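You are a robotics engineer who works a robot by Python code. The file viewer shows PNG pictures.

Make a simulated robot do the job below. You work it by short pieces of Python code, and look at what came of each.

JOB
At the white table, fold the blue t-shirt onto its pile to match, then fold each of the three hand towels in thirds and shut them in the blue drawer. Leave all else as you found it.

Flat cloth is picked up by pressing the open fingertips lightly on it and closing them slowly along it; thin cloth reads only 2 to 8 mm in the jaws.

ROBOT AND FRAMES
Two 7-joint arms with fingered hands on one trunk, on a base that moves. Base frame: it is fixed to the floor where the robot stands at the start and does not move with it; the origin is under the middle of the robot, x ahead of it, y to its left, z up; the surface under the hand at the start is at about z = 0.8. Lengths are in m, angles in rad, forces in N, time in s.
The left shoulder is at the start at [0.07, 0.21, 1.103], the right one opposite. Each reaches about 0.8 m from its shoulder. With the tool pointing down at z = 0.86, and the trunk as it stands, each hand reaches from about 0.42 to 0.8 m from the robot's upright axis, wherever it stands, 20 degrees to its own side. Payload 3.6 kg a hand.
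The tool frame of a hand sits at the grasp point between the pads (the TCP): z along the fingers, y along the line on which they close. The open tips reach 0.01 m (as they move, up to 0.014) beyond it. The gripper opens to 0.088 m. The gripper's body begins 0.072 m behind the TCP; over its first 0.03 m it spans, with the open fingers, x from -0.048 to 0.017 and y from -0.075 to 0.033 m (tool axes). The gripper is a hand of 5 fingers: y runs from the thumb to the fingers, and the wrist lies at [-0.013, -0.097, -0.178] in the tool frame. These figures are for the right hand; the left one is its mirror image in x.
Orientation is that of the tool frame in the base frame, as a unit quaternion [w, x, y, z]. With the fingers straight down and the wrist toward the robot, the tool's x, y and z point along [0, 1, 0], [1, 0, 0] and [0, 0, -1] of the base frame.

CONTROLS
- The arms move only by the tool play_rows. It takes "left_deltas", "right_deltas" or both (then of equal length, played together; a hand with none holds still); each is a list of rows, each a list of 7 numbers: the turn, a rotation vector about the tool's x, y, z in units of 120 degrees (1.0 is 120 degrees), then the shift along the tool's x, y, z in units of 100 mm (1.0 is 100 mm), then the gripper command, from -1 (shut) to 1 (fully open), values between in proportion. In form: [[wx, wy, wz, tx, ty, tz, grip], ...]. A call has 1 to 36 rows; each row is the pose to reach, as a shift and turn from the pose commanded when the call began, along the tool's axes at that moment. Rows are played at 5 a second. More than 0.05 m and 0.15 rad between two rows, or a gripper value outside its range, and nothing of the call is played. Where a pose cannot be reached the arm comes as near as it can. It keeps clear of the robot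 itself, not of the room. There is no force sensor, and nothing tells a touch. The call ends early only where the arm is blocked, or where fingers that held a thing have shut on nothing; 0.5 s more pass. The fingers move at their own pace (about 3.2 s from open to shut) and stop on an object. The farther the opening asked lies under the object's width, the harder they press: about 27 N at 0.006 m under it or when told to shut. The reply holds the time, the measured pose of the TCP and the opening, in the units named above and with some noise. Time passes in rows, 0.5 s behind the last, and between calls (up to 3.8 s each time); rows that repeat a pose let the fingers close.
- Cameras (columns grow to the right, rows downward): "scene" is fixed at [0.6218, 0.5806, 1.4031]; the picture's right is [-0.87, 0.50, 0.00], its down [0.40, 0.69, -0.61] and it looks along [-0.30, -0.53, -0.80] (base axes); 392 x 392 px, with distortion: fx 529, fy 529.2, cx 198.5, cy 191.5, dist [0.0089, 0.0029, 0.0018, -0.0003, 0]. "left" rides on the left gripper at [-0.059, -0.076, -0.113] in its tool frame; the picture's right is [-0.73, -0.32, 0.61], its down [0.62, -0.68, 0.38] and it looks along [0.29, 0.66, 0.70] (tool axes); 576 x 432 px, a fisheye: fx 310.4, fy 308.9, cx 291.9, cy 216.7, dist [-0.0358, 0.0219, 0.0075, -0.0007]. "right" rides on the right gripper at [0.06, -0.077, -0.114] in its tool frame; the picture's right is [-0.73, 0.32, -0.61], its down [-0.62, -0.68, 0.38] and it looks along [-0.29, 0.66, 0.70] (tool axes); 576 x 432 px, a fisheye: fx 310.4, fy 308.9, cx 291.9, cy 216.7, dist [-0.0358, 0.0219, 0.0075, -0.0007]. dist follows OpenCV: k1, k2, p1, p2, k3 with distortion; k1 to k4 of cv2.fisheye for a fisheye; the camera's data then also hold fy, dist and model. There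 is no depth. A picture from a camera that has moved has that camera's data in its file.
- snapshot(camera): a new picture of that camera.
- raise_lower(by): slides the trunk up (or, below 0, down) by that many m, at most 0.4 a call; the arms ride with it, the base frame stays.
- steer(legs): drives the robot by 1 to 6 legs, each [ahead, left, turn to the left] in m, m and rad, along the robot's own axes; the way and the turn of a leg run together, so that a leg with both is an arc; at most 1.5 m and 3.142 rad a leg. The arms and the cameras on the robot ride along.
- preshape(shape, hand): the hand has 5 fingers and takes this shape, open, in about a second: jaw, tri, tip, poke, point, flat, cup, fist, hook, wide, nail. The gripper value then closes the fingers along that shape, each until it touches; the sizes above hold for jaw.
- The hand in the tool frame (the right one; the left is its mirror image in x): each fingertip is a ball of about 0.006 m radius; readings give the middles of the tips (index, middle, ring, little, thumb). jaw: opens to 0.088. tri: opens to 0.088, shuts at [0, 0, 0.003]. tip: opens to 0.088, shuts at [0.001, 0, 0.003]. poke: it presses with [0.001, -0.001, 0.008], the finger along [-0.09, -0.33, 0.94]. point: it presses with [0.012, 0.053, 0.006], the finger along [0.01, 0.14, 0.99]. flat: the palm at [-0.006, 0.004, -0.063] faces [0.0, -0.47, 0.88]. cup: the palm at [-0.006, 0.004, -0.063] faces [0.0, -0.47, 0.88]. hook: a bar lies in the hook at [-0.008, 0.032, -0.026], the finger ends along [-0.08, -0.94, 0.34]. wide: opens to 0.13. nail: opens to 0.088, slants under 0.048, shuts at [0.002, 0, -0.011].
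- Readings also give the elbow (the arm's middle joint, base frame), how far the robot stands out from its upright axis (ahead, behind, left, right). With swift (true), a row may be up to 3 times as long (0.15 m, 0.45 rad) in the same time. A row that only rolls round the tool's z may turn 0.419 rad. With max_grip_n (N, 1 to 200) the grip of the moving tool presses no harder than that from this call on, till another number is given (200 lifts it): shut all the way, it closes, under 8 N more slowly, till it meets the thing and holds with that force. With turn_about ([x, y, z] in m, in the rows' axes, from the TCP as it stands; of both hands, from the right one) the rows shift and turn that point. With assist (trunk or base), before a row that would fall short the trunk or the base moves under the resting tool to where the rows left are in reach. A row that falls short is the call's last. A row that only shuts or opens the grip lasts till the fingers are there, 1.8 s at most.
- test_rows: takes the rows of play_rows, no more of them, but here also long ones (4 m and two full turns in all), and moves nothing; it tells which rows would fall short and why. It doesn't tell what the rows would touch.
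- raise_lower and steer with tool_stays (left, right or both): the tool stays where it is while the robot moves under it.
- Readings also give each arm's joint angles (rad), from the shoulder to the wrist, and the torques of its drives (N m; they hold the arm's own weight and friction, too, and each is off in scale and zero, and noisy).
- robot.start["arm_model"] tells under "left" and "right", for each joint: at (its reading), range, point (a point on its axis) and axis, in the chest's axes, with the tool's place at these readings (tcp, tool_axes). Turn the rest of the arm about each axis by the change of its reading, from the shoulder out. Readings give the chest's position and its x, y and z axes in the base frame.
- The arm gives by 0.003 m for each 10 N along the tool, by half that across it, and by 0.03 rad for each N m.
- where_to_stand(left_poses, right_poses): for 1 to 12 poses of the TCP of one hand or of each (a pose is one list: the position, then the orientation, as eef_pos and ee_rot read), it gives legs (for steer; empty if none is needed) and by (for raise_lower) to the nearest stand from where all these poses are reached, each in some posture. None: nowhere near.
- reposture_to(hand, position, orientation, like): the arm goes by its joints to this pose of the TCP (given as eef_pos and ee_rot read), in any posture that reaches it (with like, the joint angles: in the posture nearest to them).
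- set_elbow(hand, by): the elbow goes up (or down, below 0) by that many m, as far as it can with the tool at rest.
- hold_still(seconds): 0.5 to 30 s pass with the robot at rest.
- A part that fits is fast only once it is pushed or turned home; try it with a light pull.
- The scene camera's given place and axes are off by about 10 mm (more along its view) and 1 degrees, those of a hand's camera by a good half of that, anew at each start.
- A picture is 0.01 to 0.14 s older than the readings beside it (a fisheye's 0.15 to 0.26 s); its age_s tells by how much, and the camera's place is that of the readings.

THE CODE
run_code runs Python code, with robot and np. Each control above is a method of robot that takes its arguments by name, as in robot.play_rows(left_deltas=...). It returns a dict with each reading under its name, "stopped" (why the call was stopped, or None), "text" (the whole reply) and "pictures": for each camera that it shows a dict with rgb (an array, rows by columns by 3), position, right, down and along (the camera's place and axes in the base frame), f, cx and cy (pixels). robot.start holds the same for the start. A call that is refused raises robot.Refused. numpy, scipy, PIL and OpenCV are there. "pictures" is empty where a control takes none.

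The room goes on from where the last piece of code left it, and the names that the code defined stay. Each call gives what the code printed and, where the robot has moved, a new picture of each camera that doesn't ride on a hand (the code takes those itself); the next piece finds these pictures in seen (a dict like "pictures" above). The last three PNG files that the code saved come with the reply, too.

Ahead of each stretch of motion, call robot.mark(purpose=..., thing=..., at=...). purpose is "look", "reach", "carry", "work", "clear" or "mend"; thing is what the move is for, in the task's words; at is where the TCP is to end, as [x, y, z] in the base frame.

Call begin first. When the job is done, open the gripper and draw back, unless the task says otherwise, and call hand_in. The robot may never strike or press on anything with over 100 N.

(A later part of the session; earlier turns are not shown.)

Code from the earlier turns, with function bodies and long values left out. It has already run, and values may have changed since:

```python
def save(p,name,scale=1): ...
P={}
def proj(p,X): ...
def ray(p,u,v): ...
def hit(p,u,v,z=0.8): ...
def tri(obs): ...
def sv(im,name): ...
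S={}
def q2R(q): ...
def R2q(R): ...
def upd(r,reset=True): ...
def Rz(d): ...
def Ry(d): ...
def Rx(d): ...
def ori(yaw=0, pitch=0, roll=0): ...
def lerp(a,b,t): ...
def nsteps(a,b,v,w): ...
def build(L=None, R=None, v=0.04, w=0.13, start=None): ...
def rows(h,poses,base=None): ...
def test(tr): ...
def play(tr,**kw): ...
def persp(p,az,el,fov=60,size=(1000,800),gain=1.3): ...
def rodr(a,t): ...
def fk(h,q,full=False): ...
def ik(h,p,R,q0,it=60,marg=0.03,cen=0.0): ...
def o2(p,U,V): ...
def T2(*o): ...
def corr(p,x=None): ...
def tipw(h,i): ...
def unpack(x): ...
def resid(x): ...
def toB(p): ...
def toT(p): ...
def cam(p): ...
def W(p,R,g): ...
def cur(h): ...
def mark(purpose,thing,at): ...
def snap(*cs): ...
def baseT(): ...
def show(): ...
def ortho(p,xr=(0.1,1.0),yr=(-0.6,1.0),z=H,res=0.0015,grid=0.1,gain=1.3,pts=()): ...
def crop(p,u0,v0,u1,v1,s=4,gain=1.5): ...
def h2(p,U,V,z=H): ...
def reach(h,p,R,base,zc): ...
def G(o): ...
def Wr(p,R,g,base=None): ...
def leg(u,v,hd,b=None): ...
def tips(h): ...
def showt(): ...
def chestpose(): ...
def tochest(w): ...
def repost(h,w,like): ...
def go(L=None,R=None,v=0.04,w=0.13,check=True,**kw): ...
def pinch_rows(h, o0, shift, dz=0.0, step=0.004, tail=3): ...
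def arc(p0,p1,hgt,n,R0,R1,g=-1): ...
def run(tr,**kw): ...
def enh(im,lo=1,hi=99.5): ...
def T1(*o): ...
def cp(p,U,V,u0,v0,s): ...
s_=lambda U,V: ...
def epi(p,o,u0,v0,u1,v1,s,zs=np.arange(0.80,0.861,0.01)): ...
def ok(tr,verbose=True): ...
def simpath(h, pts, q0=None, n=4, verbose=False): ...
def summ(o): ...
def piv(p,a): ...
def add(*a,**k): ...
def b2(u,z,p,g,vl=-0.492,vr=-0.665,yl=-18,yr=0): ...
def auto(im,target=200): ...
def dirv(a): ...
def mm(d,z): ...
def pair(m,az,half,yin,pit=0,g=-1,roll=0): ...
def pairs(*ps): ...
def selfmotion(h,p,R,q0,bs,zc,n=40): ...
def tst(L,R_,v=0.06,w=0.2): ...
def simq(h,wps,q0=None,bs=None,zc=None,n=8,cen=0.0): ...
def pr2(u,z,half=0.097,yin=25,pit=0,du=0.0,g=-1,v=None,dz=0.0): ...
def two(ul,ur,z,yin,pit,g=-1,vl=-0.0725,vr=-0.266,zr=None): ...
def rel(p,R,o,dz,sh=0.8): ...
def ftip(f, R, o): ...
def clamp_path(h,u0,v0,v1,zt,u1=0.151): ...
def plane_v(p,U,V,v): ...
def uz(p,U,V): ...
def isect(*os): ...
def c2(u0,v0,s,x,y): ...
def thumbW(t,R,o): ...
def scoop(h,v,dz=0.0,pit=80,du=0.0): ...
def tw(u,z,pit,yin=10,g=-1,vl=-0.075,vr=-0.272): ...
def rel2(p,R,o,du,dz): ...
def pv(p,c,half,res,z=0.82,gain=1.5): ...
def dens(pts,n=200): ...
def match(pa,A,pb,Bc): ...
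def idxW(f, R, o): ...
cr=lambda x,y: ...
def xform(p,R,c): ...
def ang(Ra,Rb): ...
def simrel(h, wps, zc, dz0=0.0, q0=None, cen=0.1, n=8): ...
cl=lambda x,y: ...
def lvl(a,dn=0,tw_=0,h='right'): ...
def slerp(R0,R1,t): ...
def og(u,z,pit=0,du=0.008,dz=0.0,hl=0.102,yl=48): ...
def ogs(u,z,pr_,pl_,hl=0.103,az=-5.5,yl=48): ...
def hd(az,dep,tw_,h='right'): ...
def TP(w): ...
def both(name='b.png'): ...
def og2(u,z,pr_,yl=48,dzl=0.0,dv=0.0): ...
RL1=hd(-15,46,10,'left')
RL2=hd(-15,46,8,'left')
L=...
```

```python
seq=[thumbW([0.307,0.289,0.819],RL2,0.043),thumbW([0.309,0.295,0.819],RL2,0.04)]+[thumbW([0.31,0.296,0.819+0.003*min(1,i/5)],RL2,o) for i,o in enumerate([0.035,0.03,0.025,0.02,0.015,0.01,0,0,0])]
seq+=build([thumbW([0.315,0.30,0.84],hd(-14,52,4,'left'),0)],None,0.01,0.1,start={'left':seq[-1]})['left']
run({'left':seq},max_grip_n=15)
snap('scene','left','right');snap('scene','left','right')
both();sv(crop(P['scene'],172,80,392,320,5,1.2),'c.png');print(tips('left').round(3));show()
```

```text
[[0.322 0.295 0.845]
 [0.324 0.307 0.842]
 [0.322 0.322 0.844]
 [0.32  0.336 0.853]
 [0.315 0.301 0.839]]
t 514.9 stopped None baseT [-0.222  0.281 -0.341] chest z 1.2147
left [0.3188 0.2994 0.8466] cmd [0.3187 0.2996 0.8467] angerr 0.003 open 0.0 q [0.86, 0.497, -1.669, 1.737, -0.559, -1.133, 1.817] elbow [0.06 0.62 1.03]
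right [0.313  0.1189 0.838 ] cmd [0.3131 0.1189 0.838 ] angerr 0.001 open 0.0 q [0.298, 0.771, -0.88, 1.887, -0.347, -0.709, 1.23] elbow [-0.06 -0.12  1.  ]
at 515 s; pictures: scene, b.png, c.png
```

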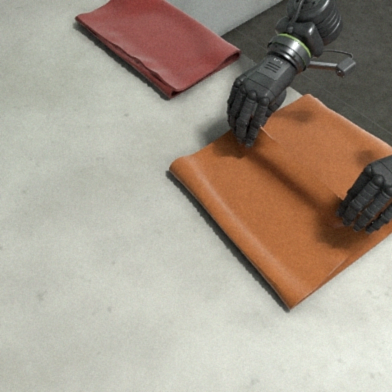

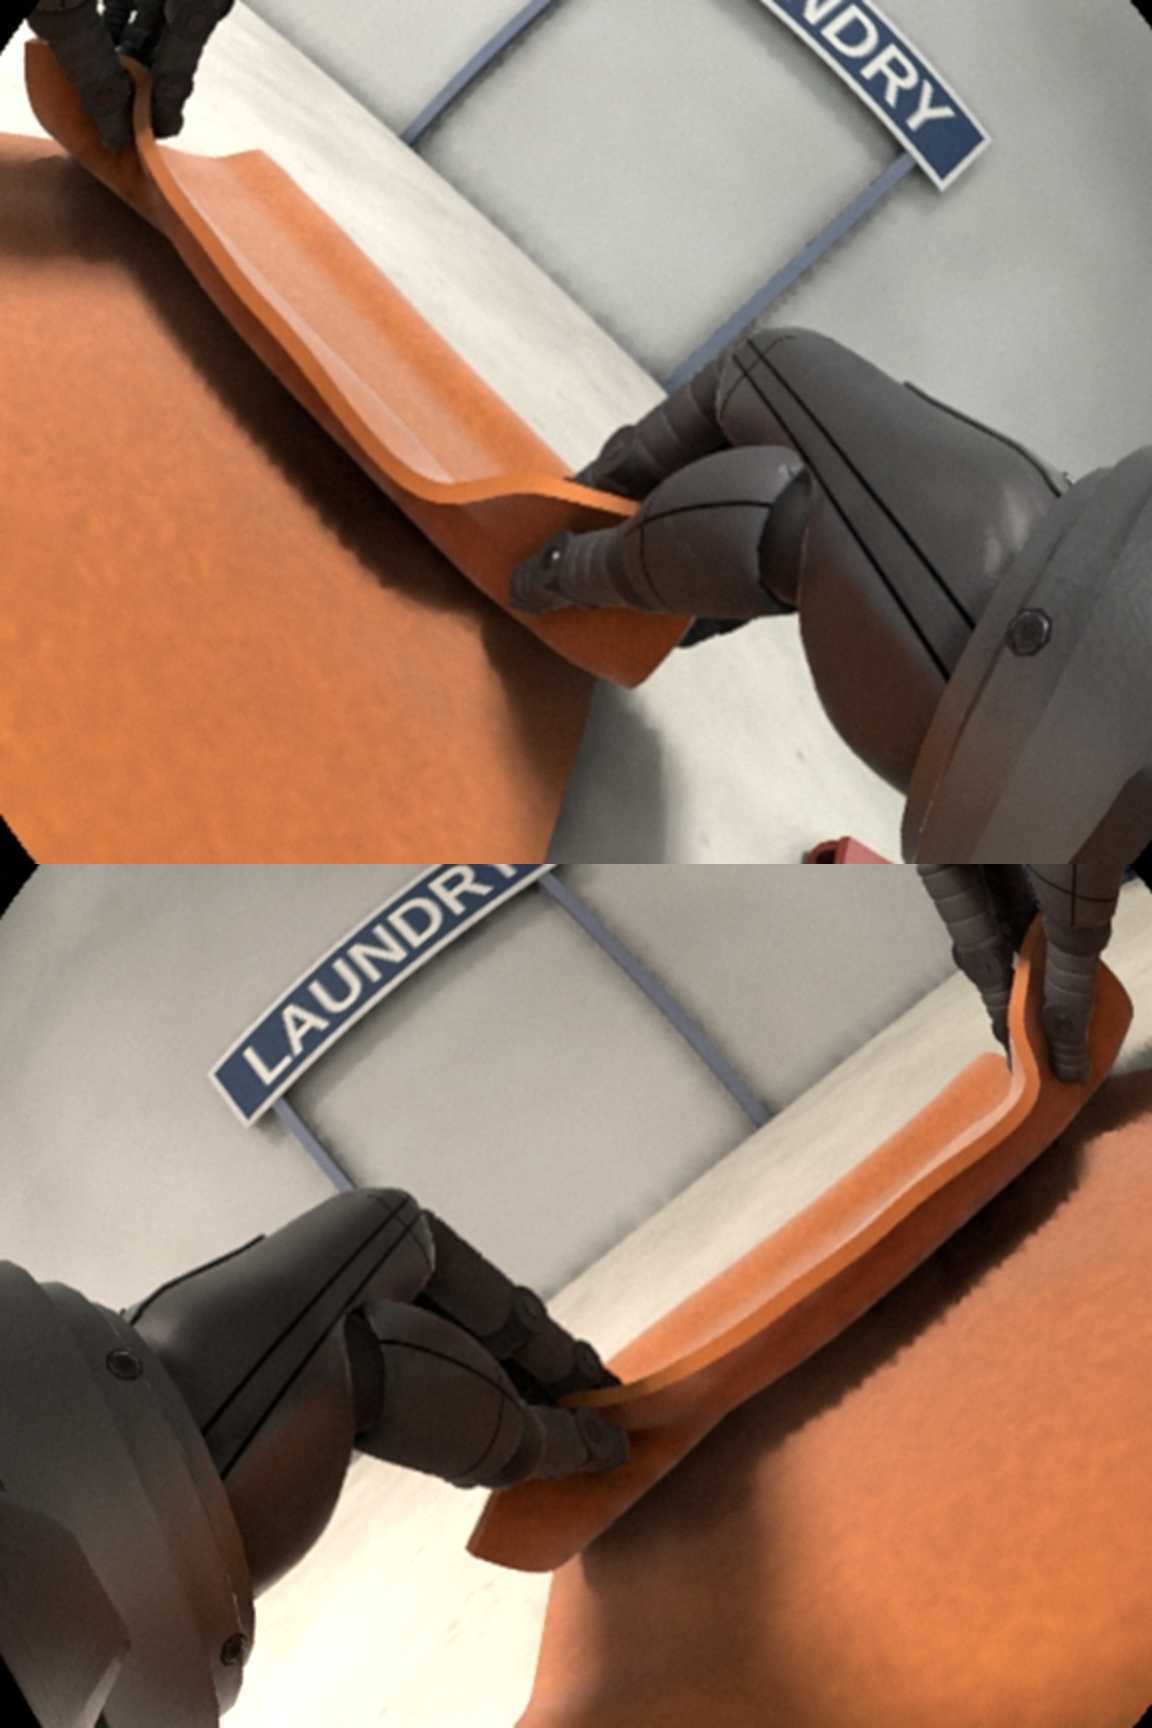

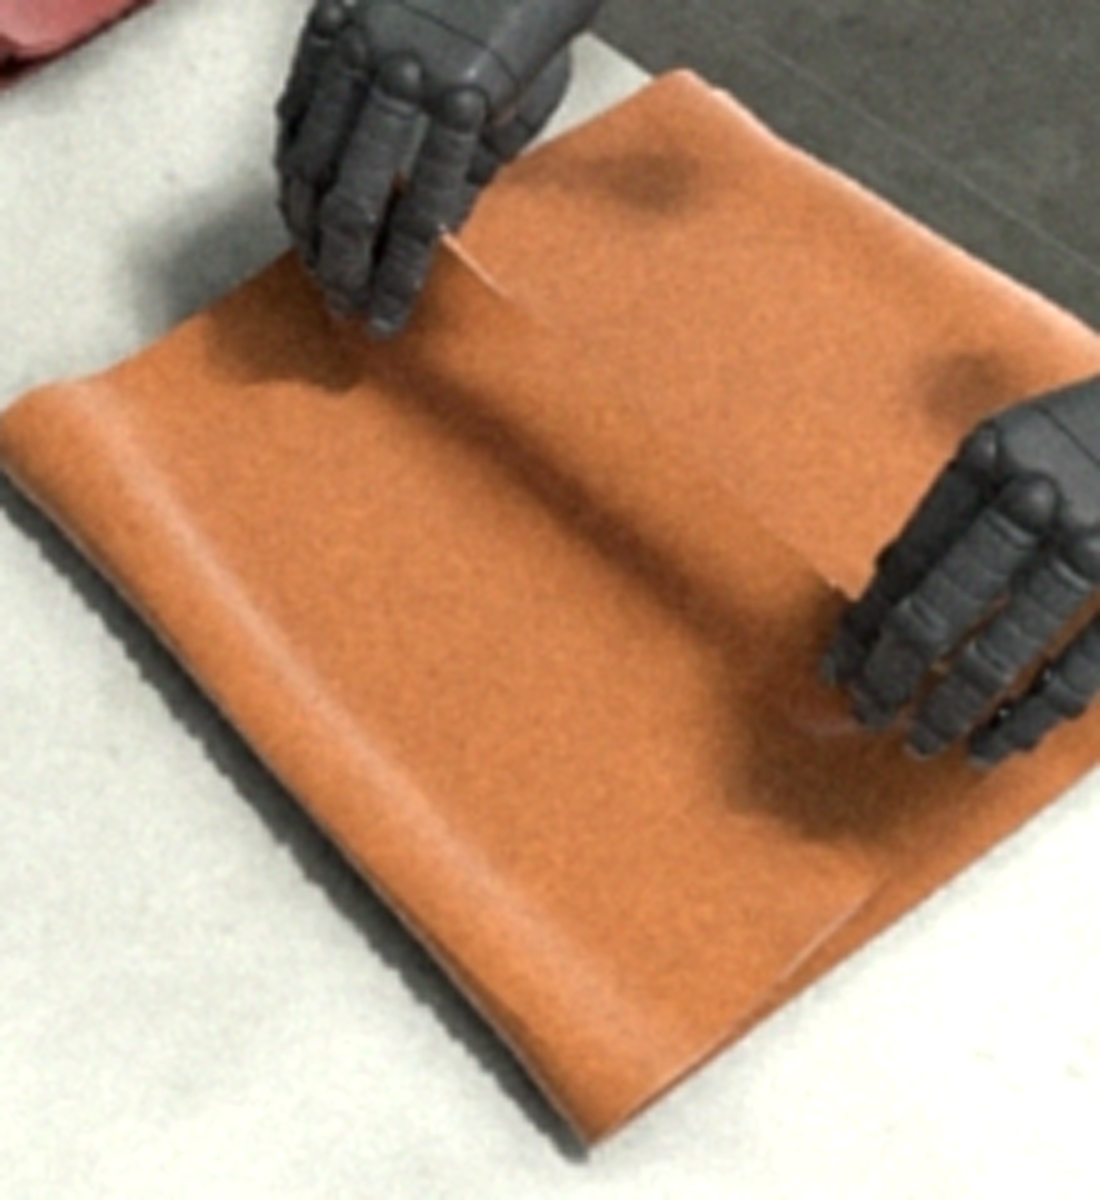

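```python
def og3(u,z,pit):
    m=np.array([u,0.228+np.tan(np.radians(-5.5))*(u-0.15),z]);n=dirv(83)
    return W(m+0.094*n,ori(-14,pit),-1),W(m-0.092*n,ori(7,pit),-1)
mark('mend','orange hand towel: lay the far third again',[0.343,0.21,0.84])
ps=[og3(0.355,0.872,28),og3(0.41,0.898,20),og3(0.45,0.90,18),og3(0.40,0.888,24),og3(0.365,0.864,30),og3(0.343,0.838,34)]
go(*pairs(*ps),v=0.02)
snap('scene','left','right');snap('scene','left','right')
both();sv(ortho(P['scene'],(0.05,0.65),(-0.15,0.5),0.805,0.0008,0.05,1.2),'c.png')
```

```text
at 519 s; pictures: scene, b.png, c.png
```

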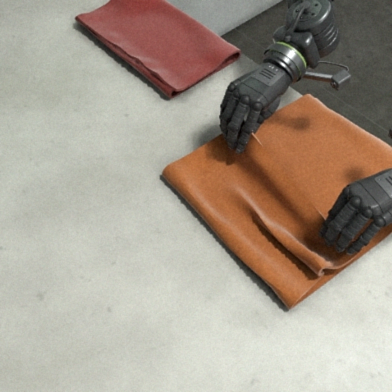

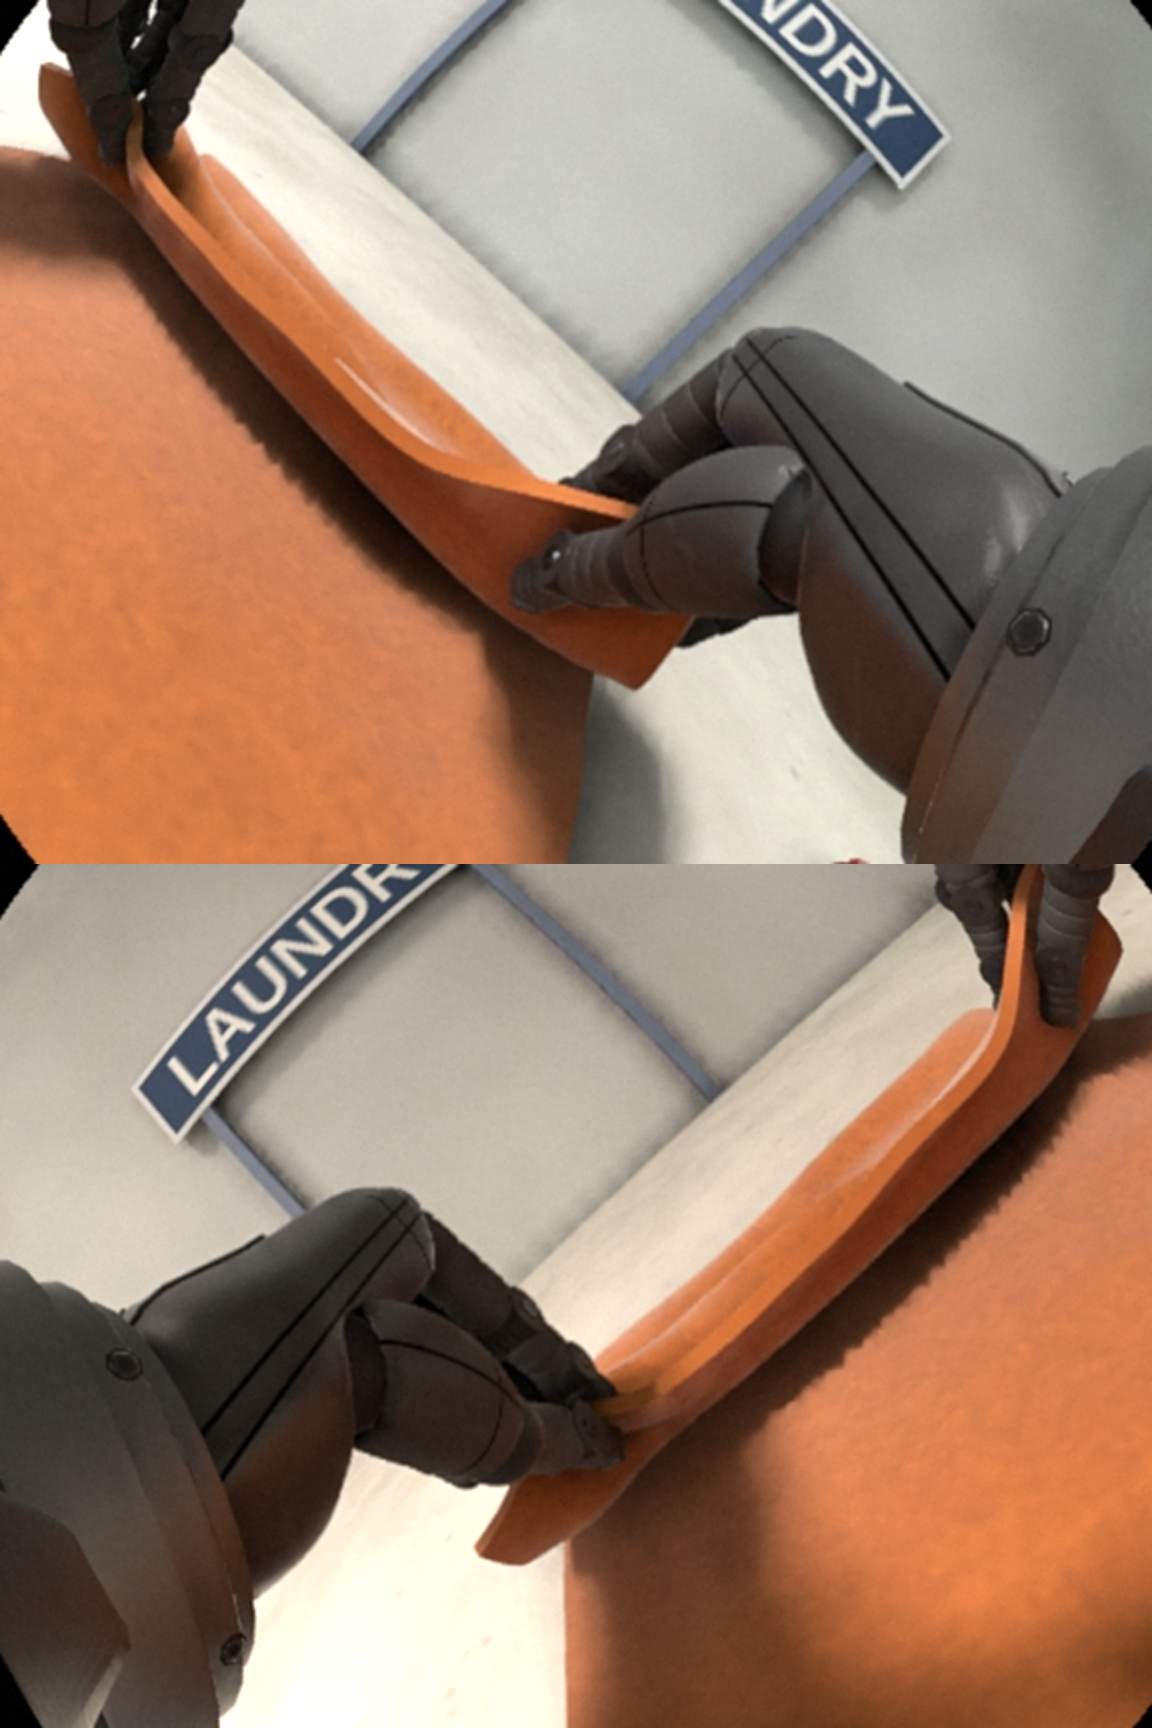

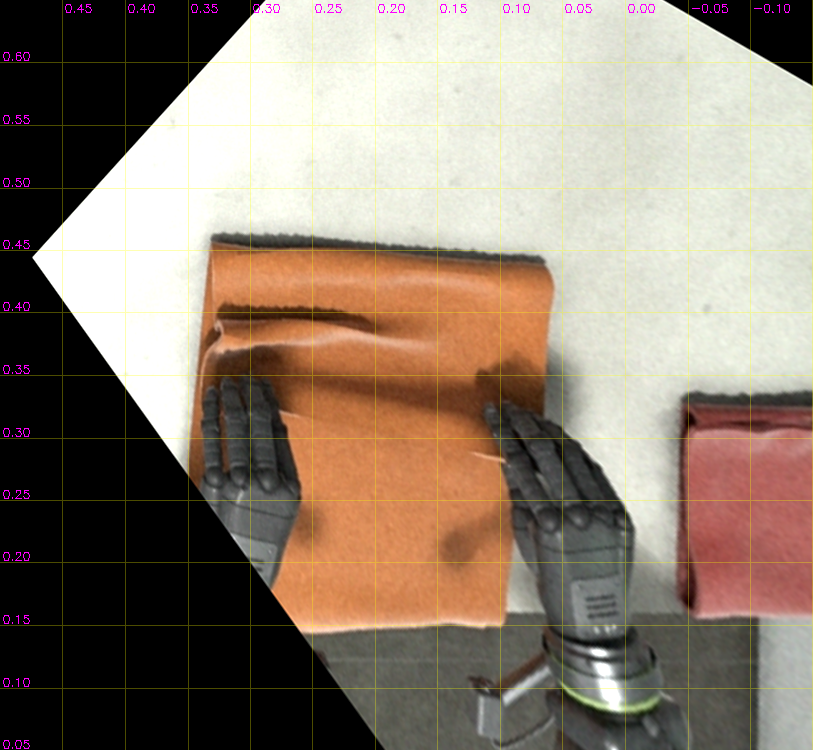

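```python
def og3(u,z,pit,dzl=0.0):
    m=np.array([u,0.228+np.tan(np.radians(-5.5))*(u-0.15),z]);n=dirv(83)
    return W(m+0.094*n+[0,0,dzl],ori(-14,pit),-1),W(m-0.092*n,ori(7,pit),-1)
ps=[og3(0.37,0.885,28,0.012),og3(0.42,0.92,20,0.02),og3(0.475,0.928,18,0.022),og3(0.50,0.915,18,0.015),og3(0.47,0.908,18,0.006)]
go(*pairs(*ps),v=0.022)
snap('scene','left','right');snap('scene','left','right')
both();sv(crop(P['scene'],122,120,362,360,4,1.2),'c.png')
```

```text
at 523 s; pictures: scene, b.png, c.png
```

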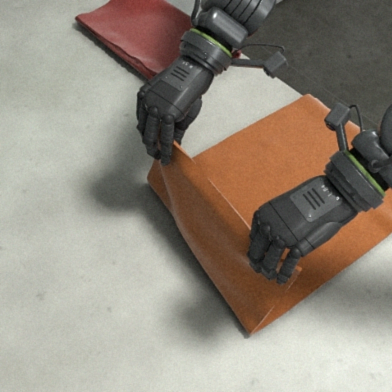

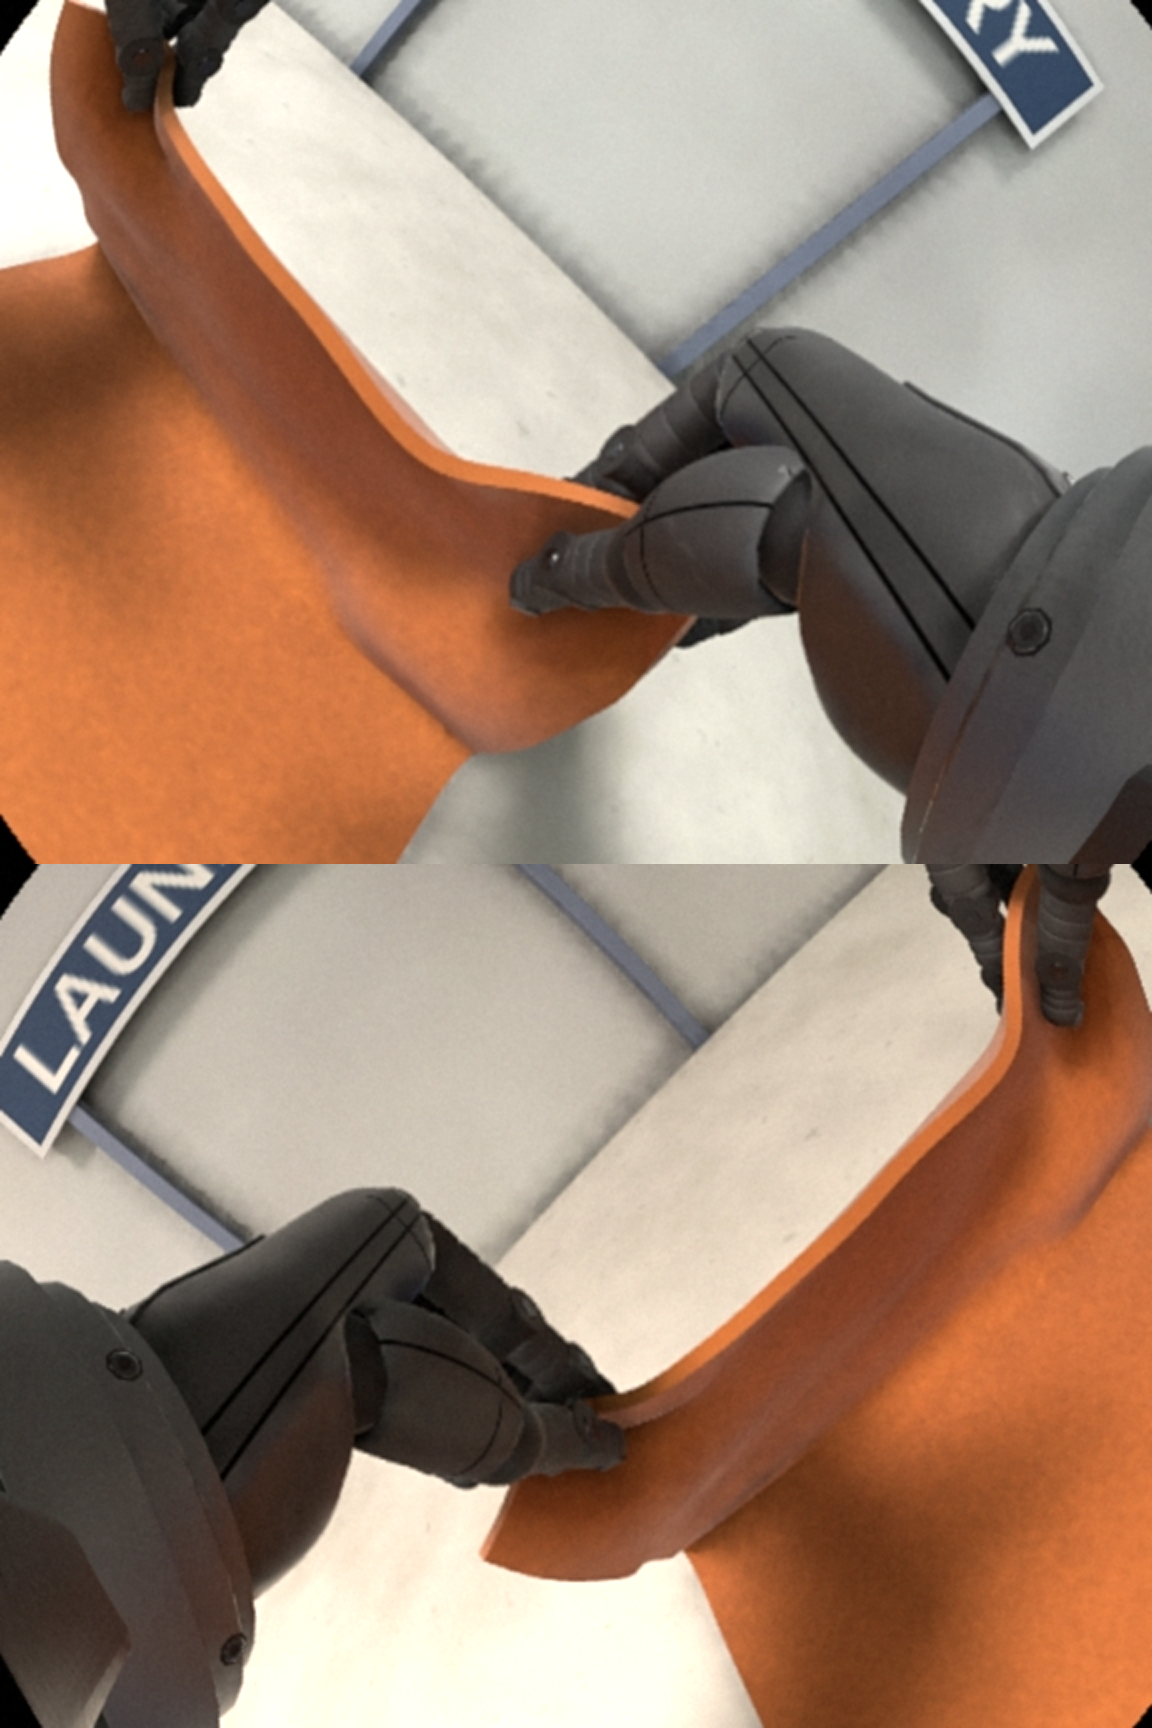

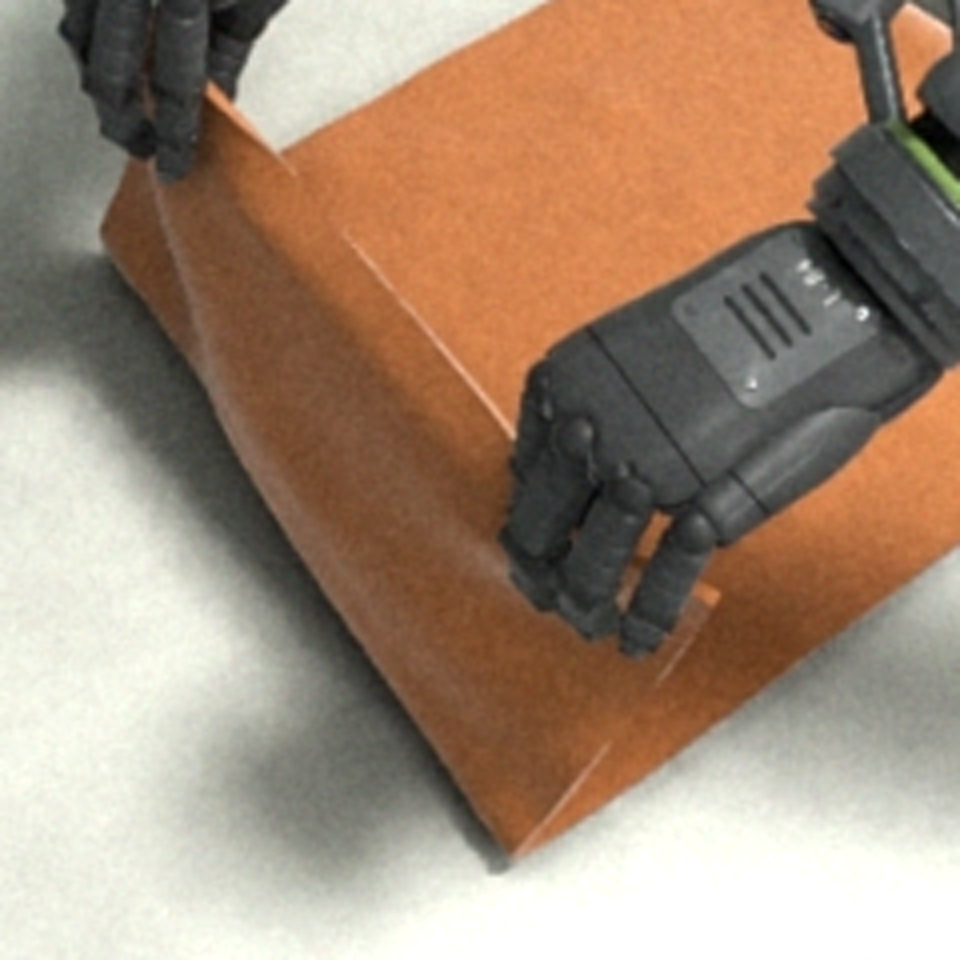

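```python
ps=[og3(0.43,0.897,22,0.003),og3(0.395,0.88,26),og3(0.365,0.86,30),og3(0.341,0.838,34)]
go(*pairs(*ps),v=0.018)
snap('scene','left','right');snap('scene','left','right')
both();sv(ortho(P['scene'],(0.05,0.65),(-0.15,0.5),0.805,0.0008,0.05,1.2),'c.png')
```

```text
at 525 s; pictures: scene, b.png, c.png
```

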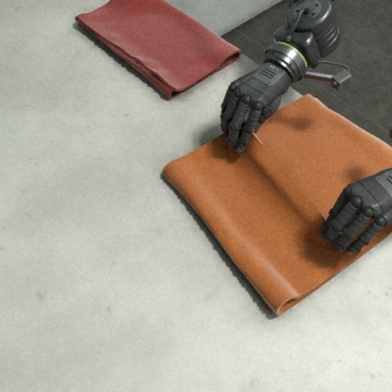

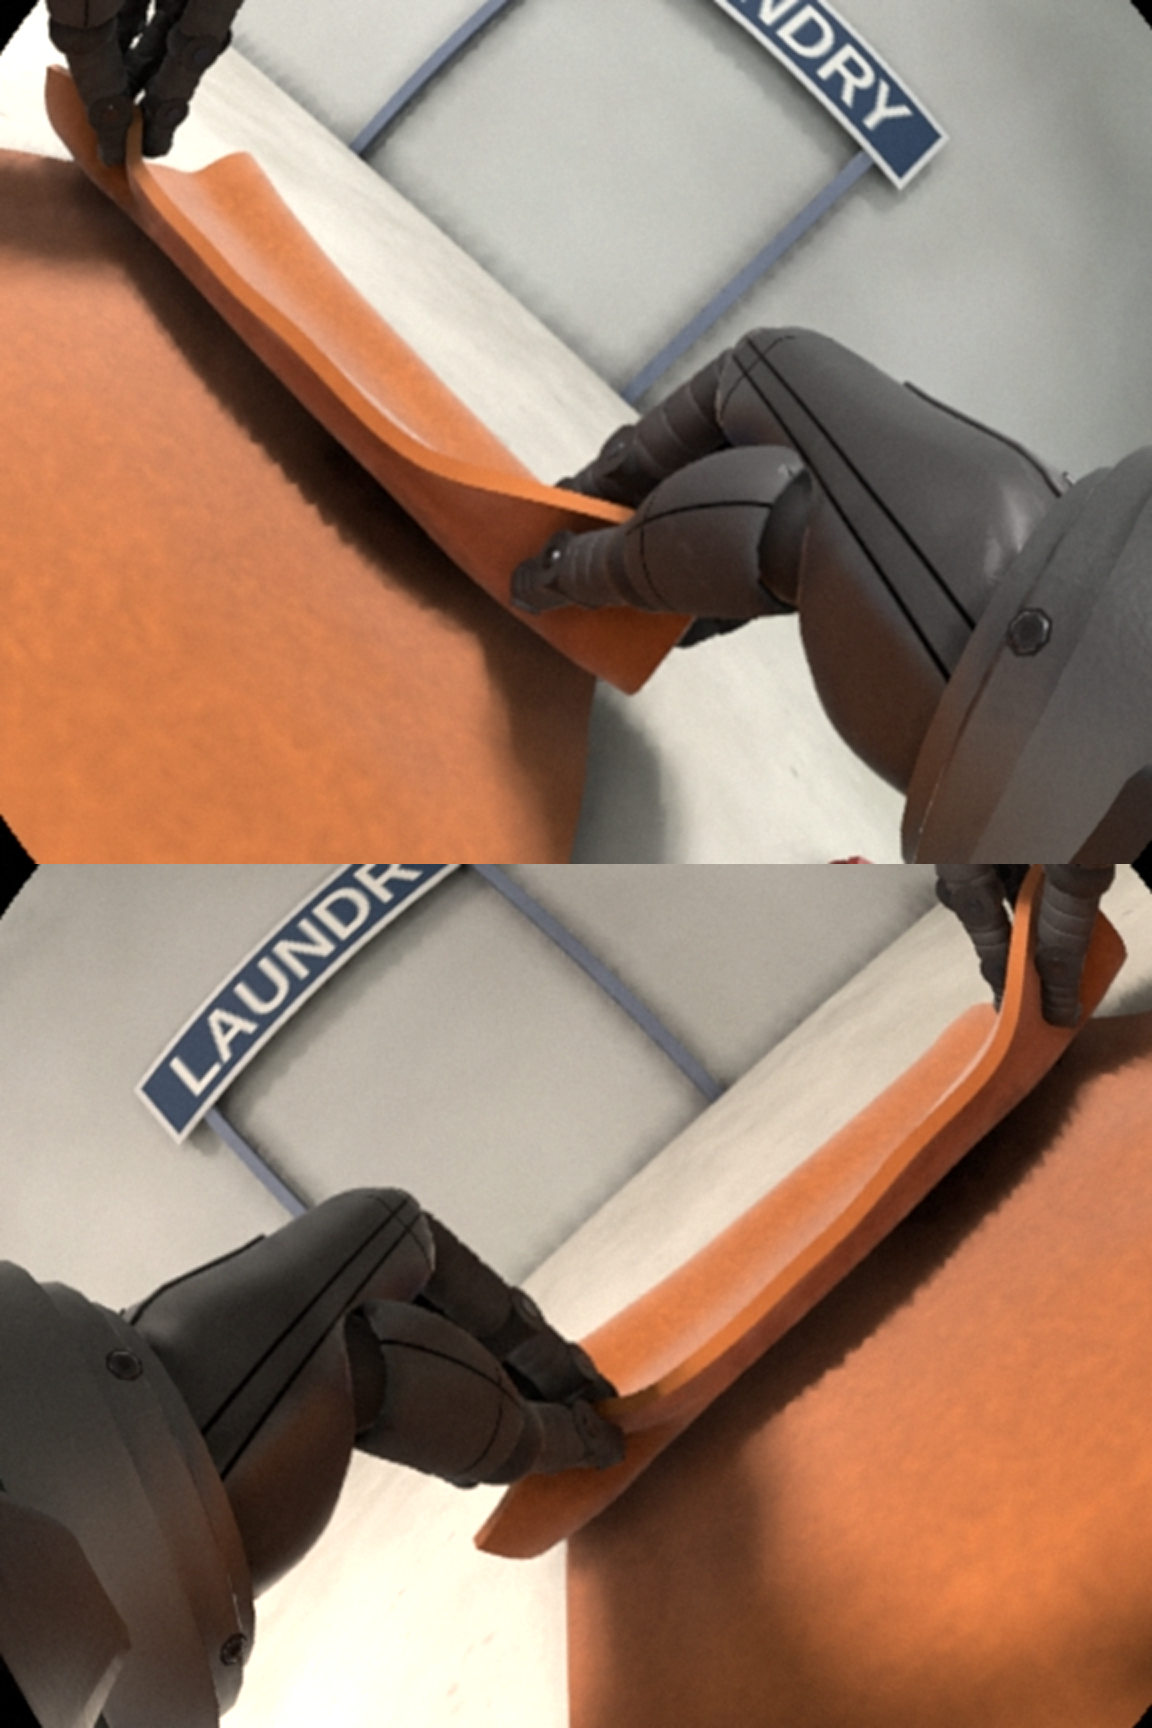

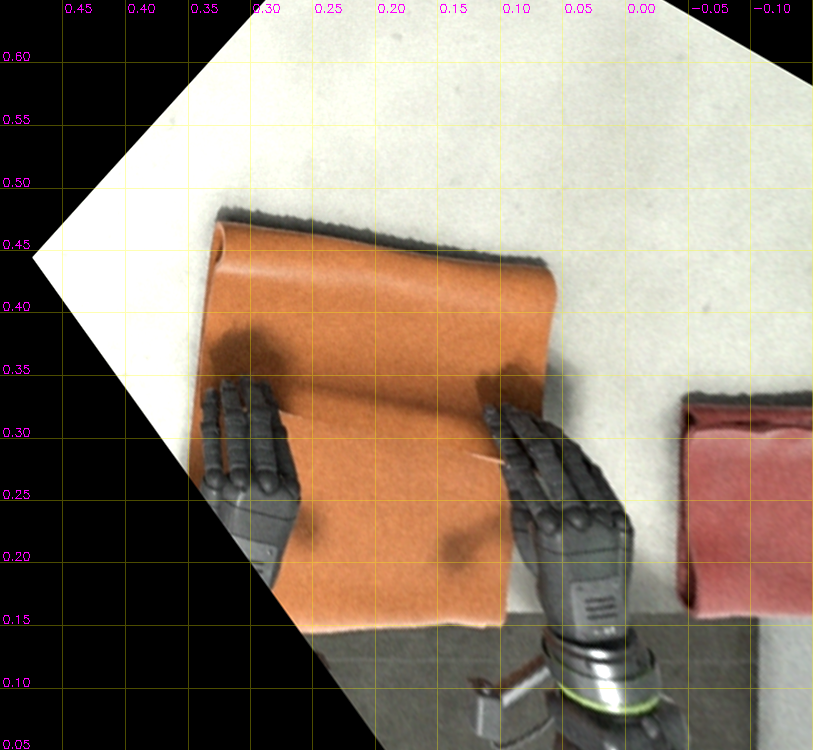

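```python
pl,RL,_=cur('left');pr,RR,_=cur('right')
mark('clear','orange hand towel',[0.26,0.215,0.87])
def relseq(p,R): return [rel(p,R,0.012,0,1),rel(p,R,0.019,0.002,1),rel(p,R,0.026,0.004,1),rel(p+[-0.004,0,0],R,0.032,0.008,1),rel(p+[-0.012,0,0],R,0.038,0.012,1),rel(p+[-0.024,0,0],R,0.044,0.016,1),rel(p+[-0.04,0,0],R,0.05,0.021,1),rel(p+[-0.056,0,0],R,0.056,0.03,1)]
run({'left':relseq(pl,RL),'right':relseq(pr,RR)})
snap('scene','left','right');snap('scene','left','right')
both();sv(ortho(P['scene'],(0.05,0.65),(-0.15,0.5),0.805,0.0008,0.05,1.2),'c.png')
```

```text
at 528 s; pictures: scene, b.png, c.png
```

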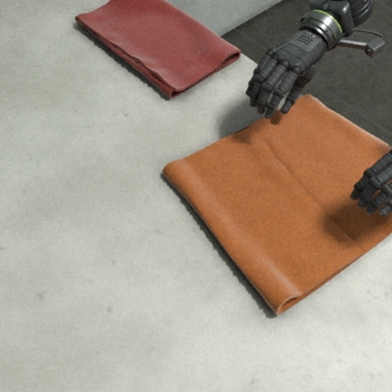

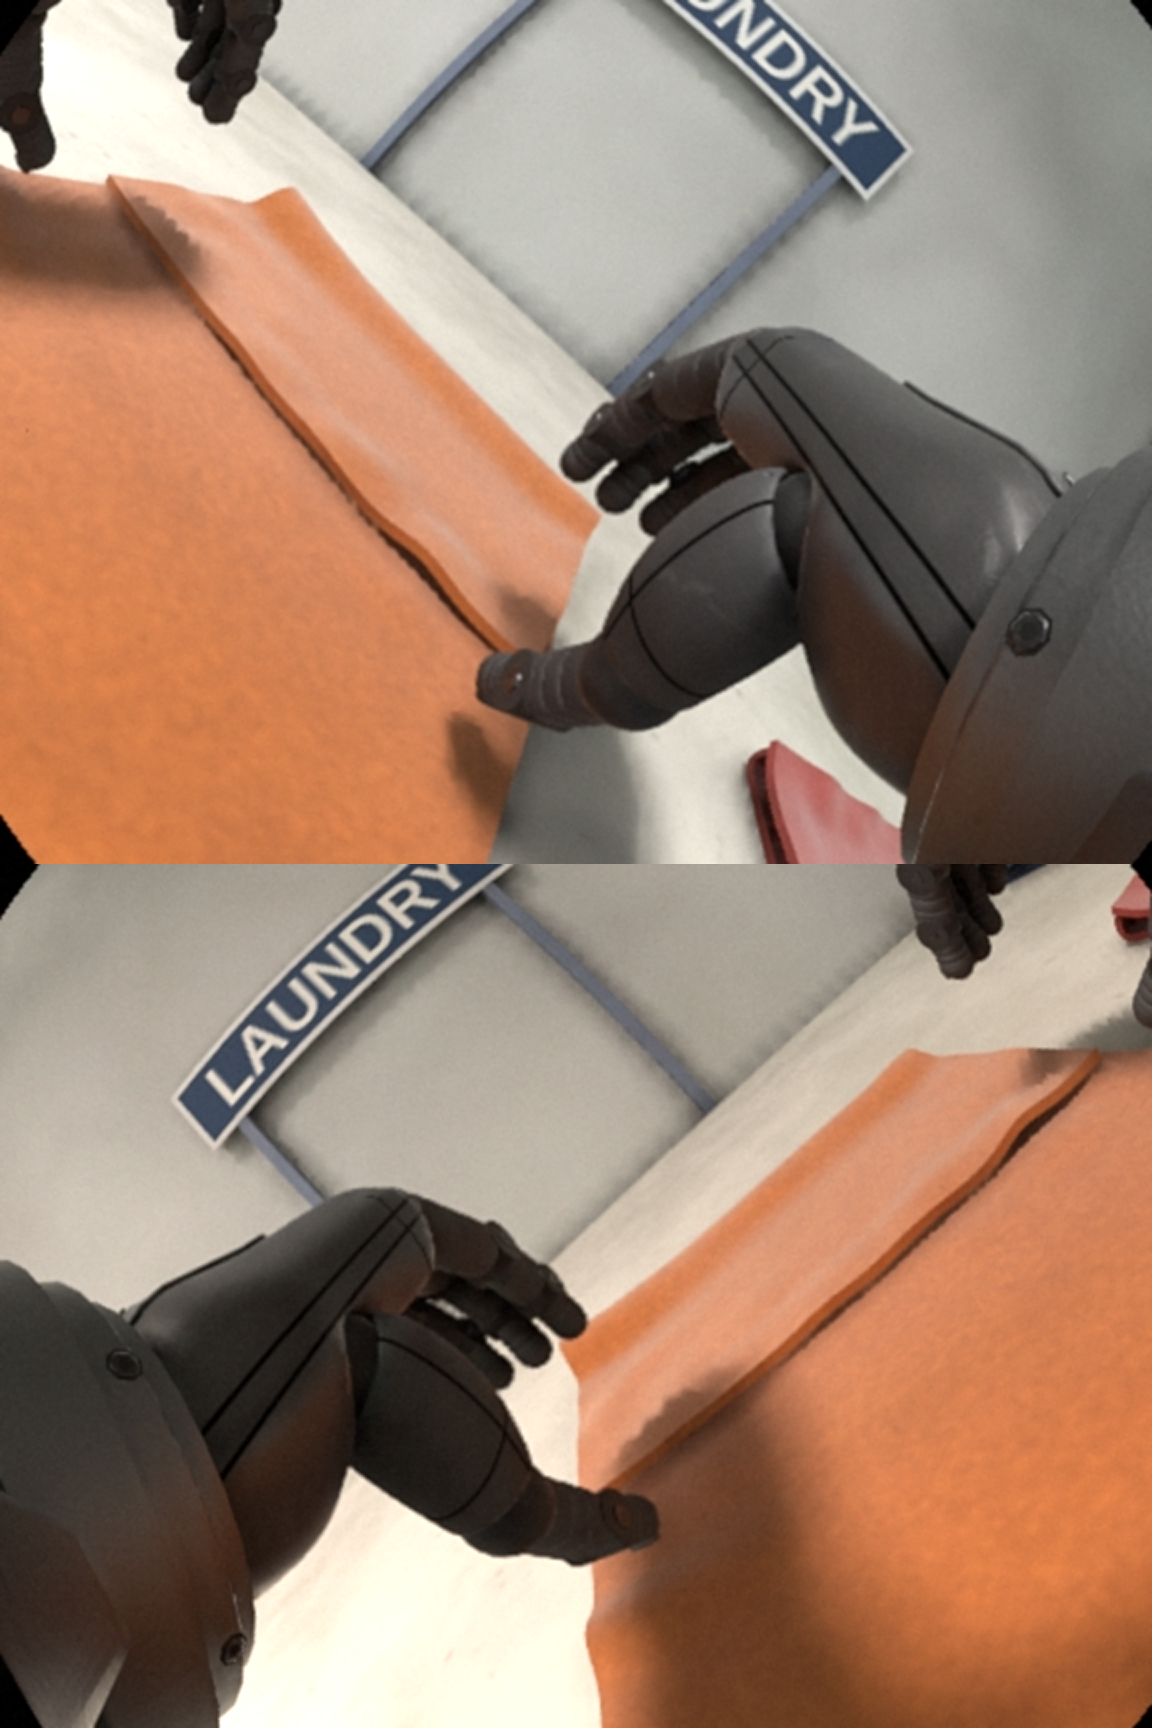

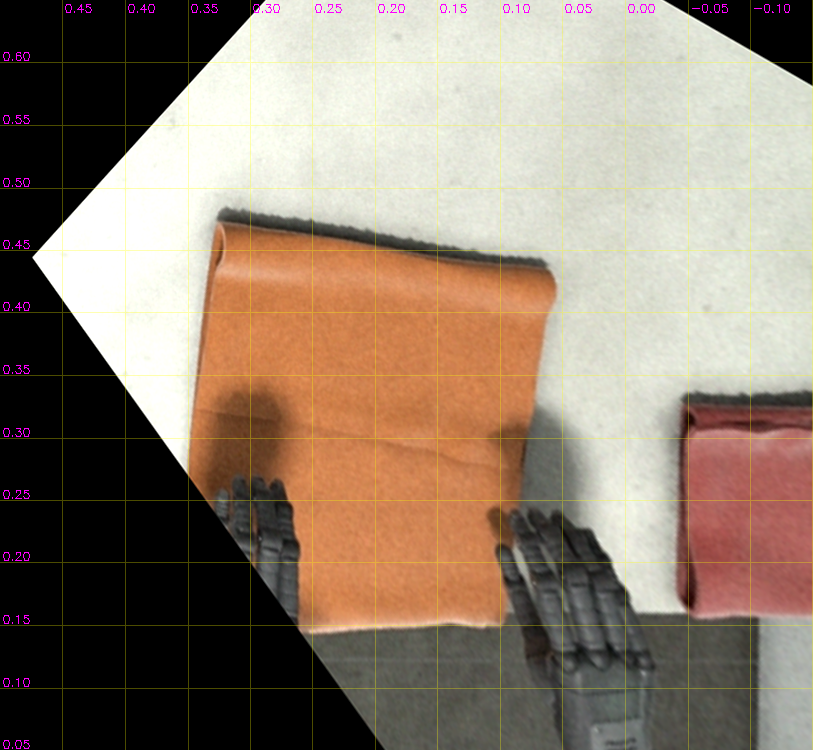

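```python
mark('reach','orange hand towel: near end',[0.10,0.23,0.885])
r=robot.steer(legs=[leg(-0.335,0.235,0)]);upd(r,True);print(baseT(),r['stopped'])
go(*pairs((W([0.10,0.33,0.885],ori(-10,35),G(0.075)),W([0.09,0.133,0.885],ori(10,35),G(0.075)))),v=0.03)
snap('scene','left','right');snap('scene','left','right')
both();sv(np.hstack([auto(ortho(P['left'],(0.08,0.40),(0.05,0.42),0.803,0.0005,0.05,1.0)),auto(ortho(P['right'],(0.08,0.40),(0.05,0.42),0.803,0.0005,0.05,1.0))]),'c.png');show()
```

```text
(np.float64(-0.3355821035658095), np.float64(0.24357253902348344), np.float64(0.17481791823420423)) None
t 530.9 stopped None baseT [-0.336  0.243  0.175] chest z 1.2143
left [0.0997 0.3295 0.8853] cmd [0.1   0.33  0.885] angerr 0.006 open 0.076 q [0.646, 0.831, -1.555, 2.246, -0.618, -1.265, 1.604] elbow [-0.13  0.66  1.03]
right [0.0894 0.1327 0.8851] cmd [0.09  0.133 0.885] angerr 0.004 open 0.0745 q [-0.023, 0.721, -0.838, 2.288, -0.649, -0.955, 1.189] elbow [-0.25 -0.16  0.97]
at 531 s; pictures: scene, b.png, c.png
```

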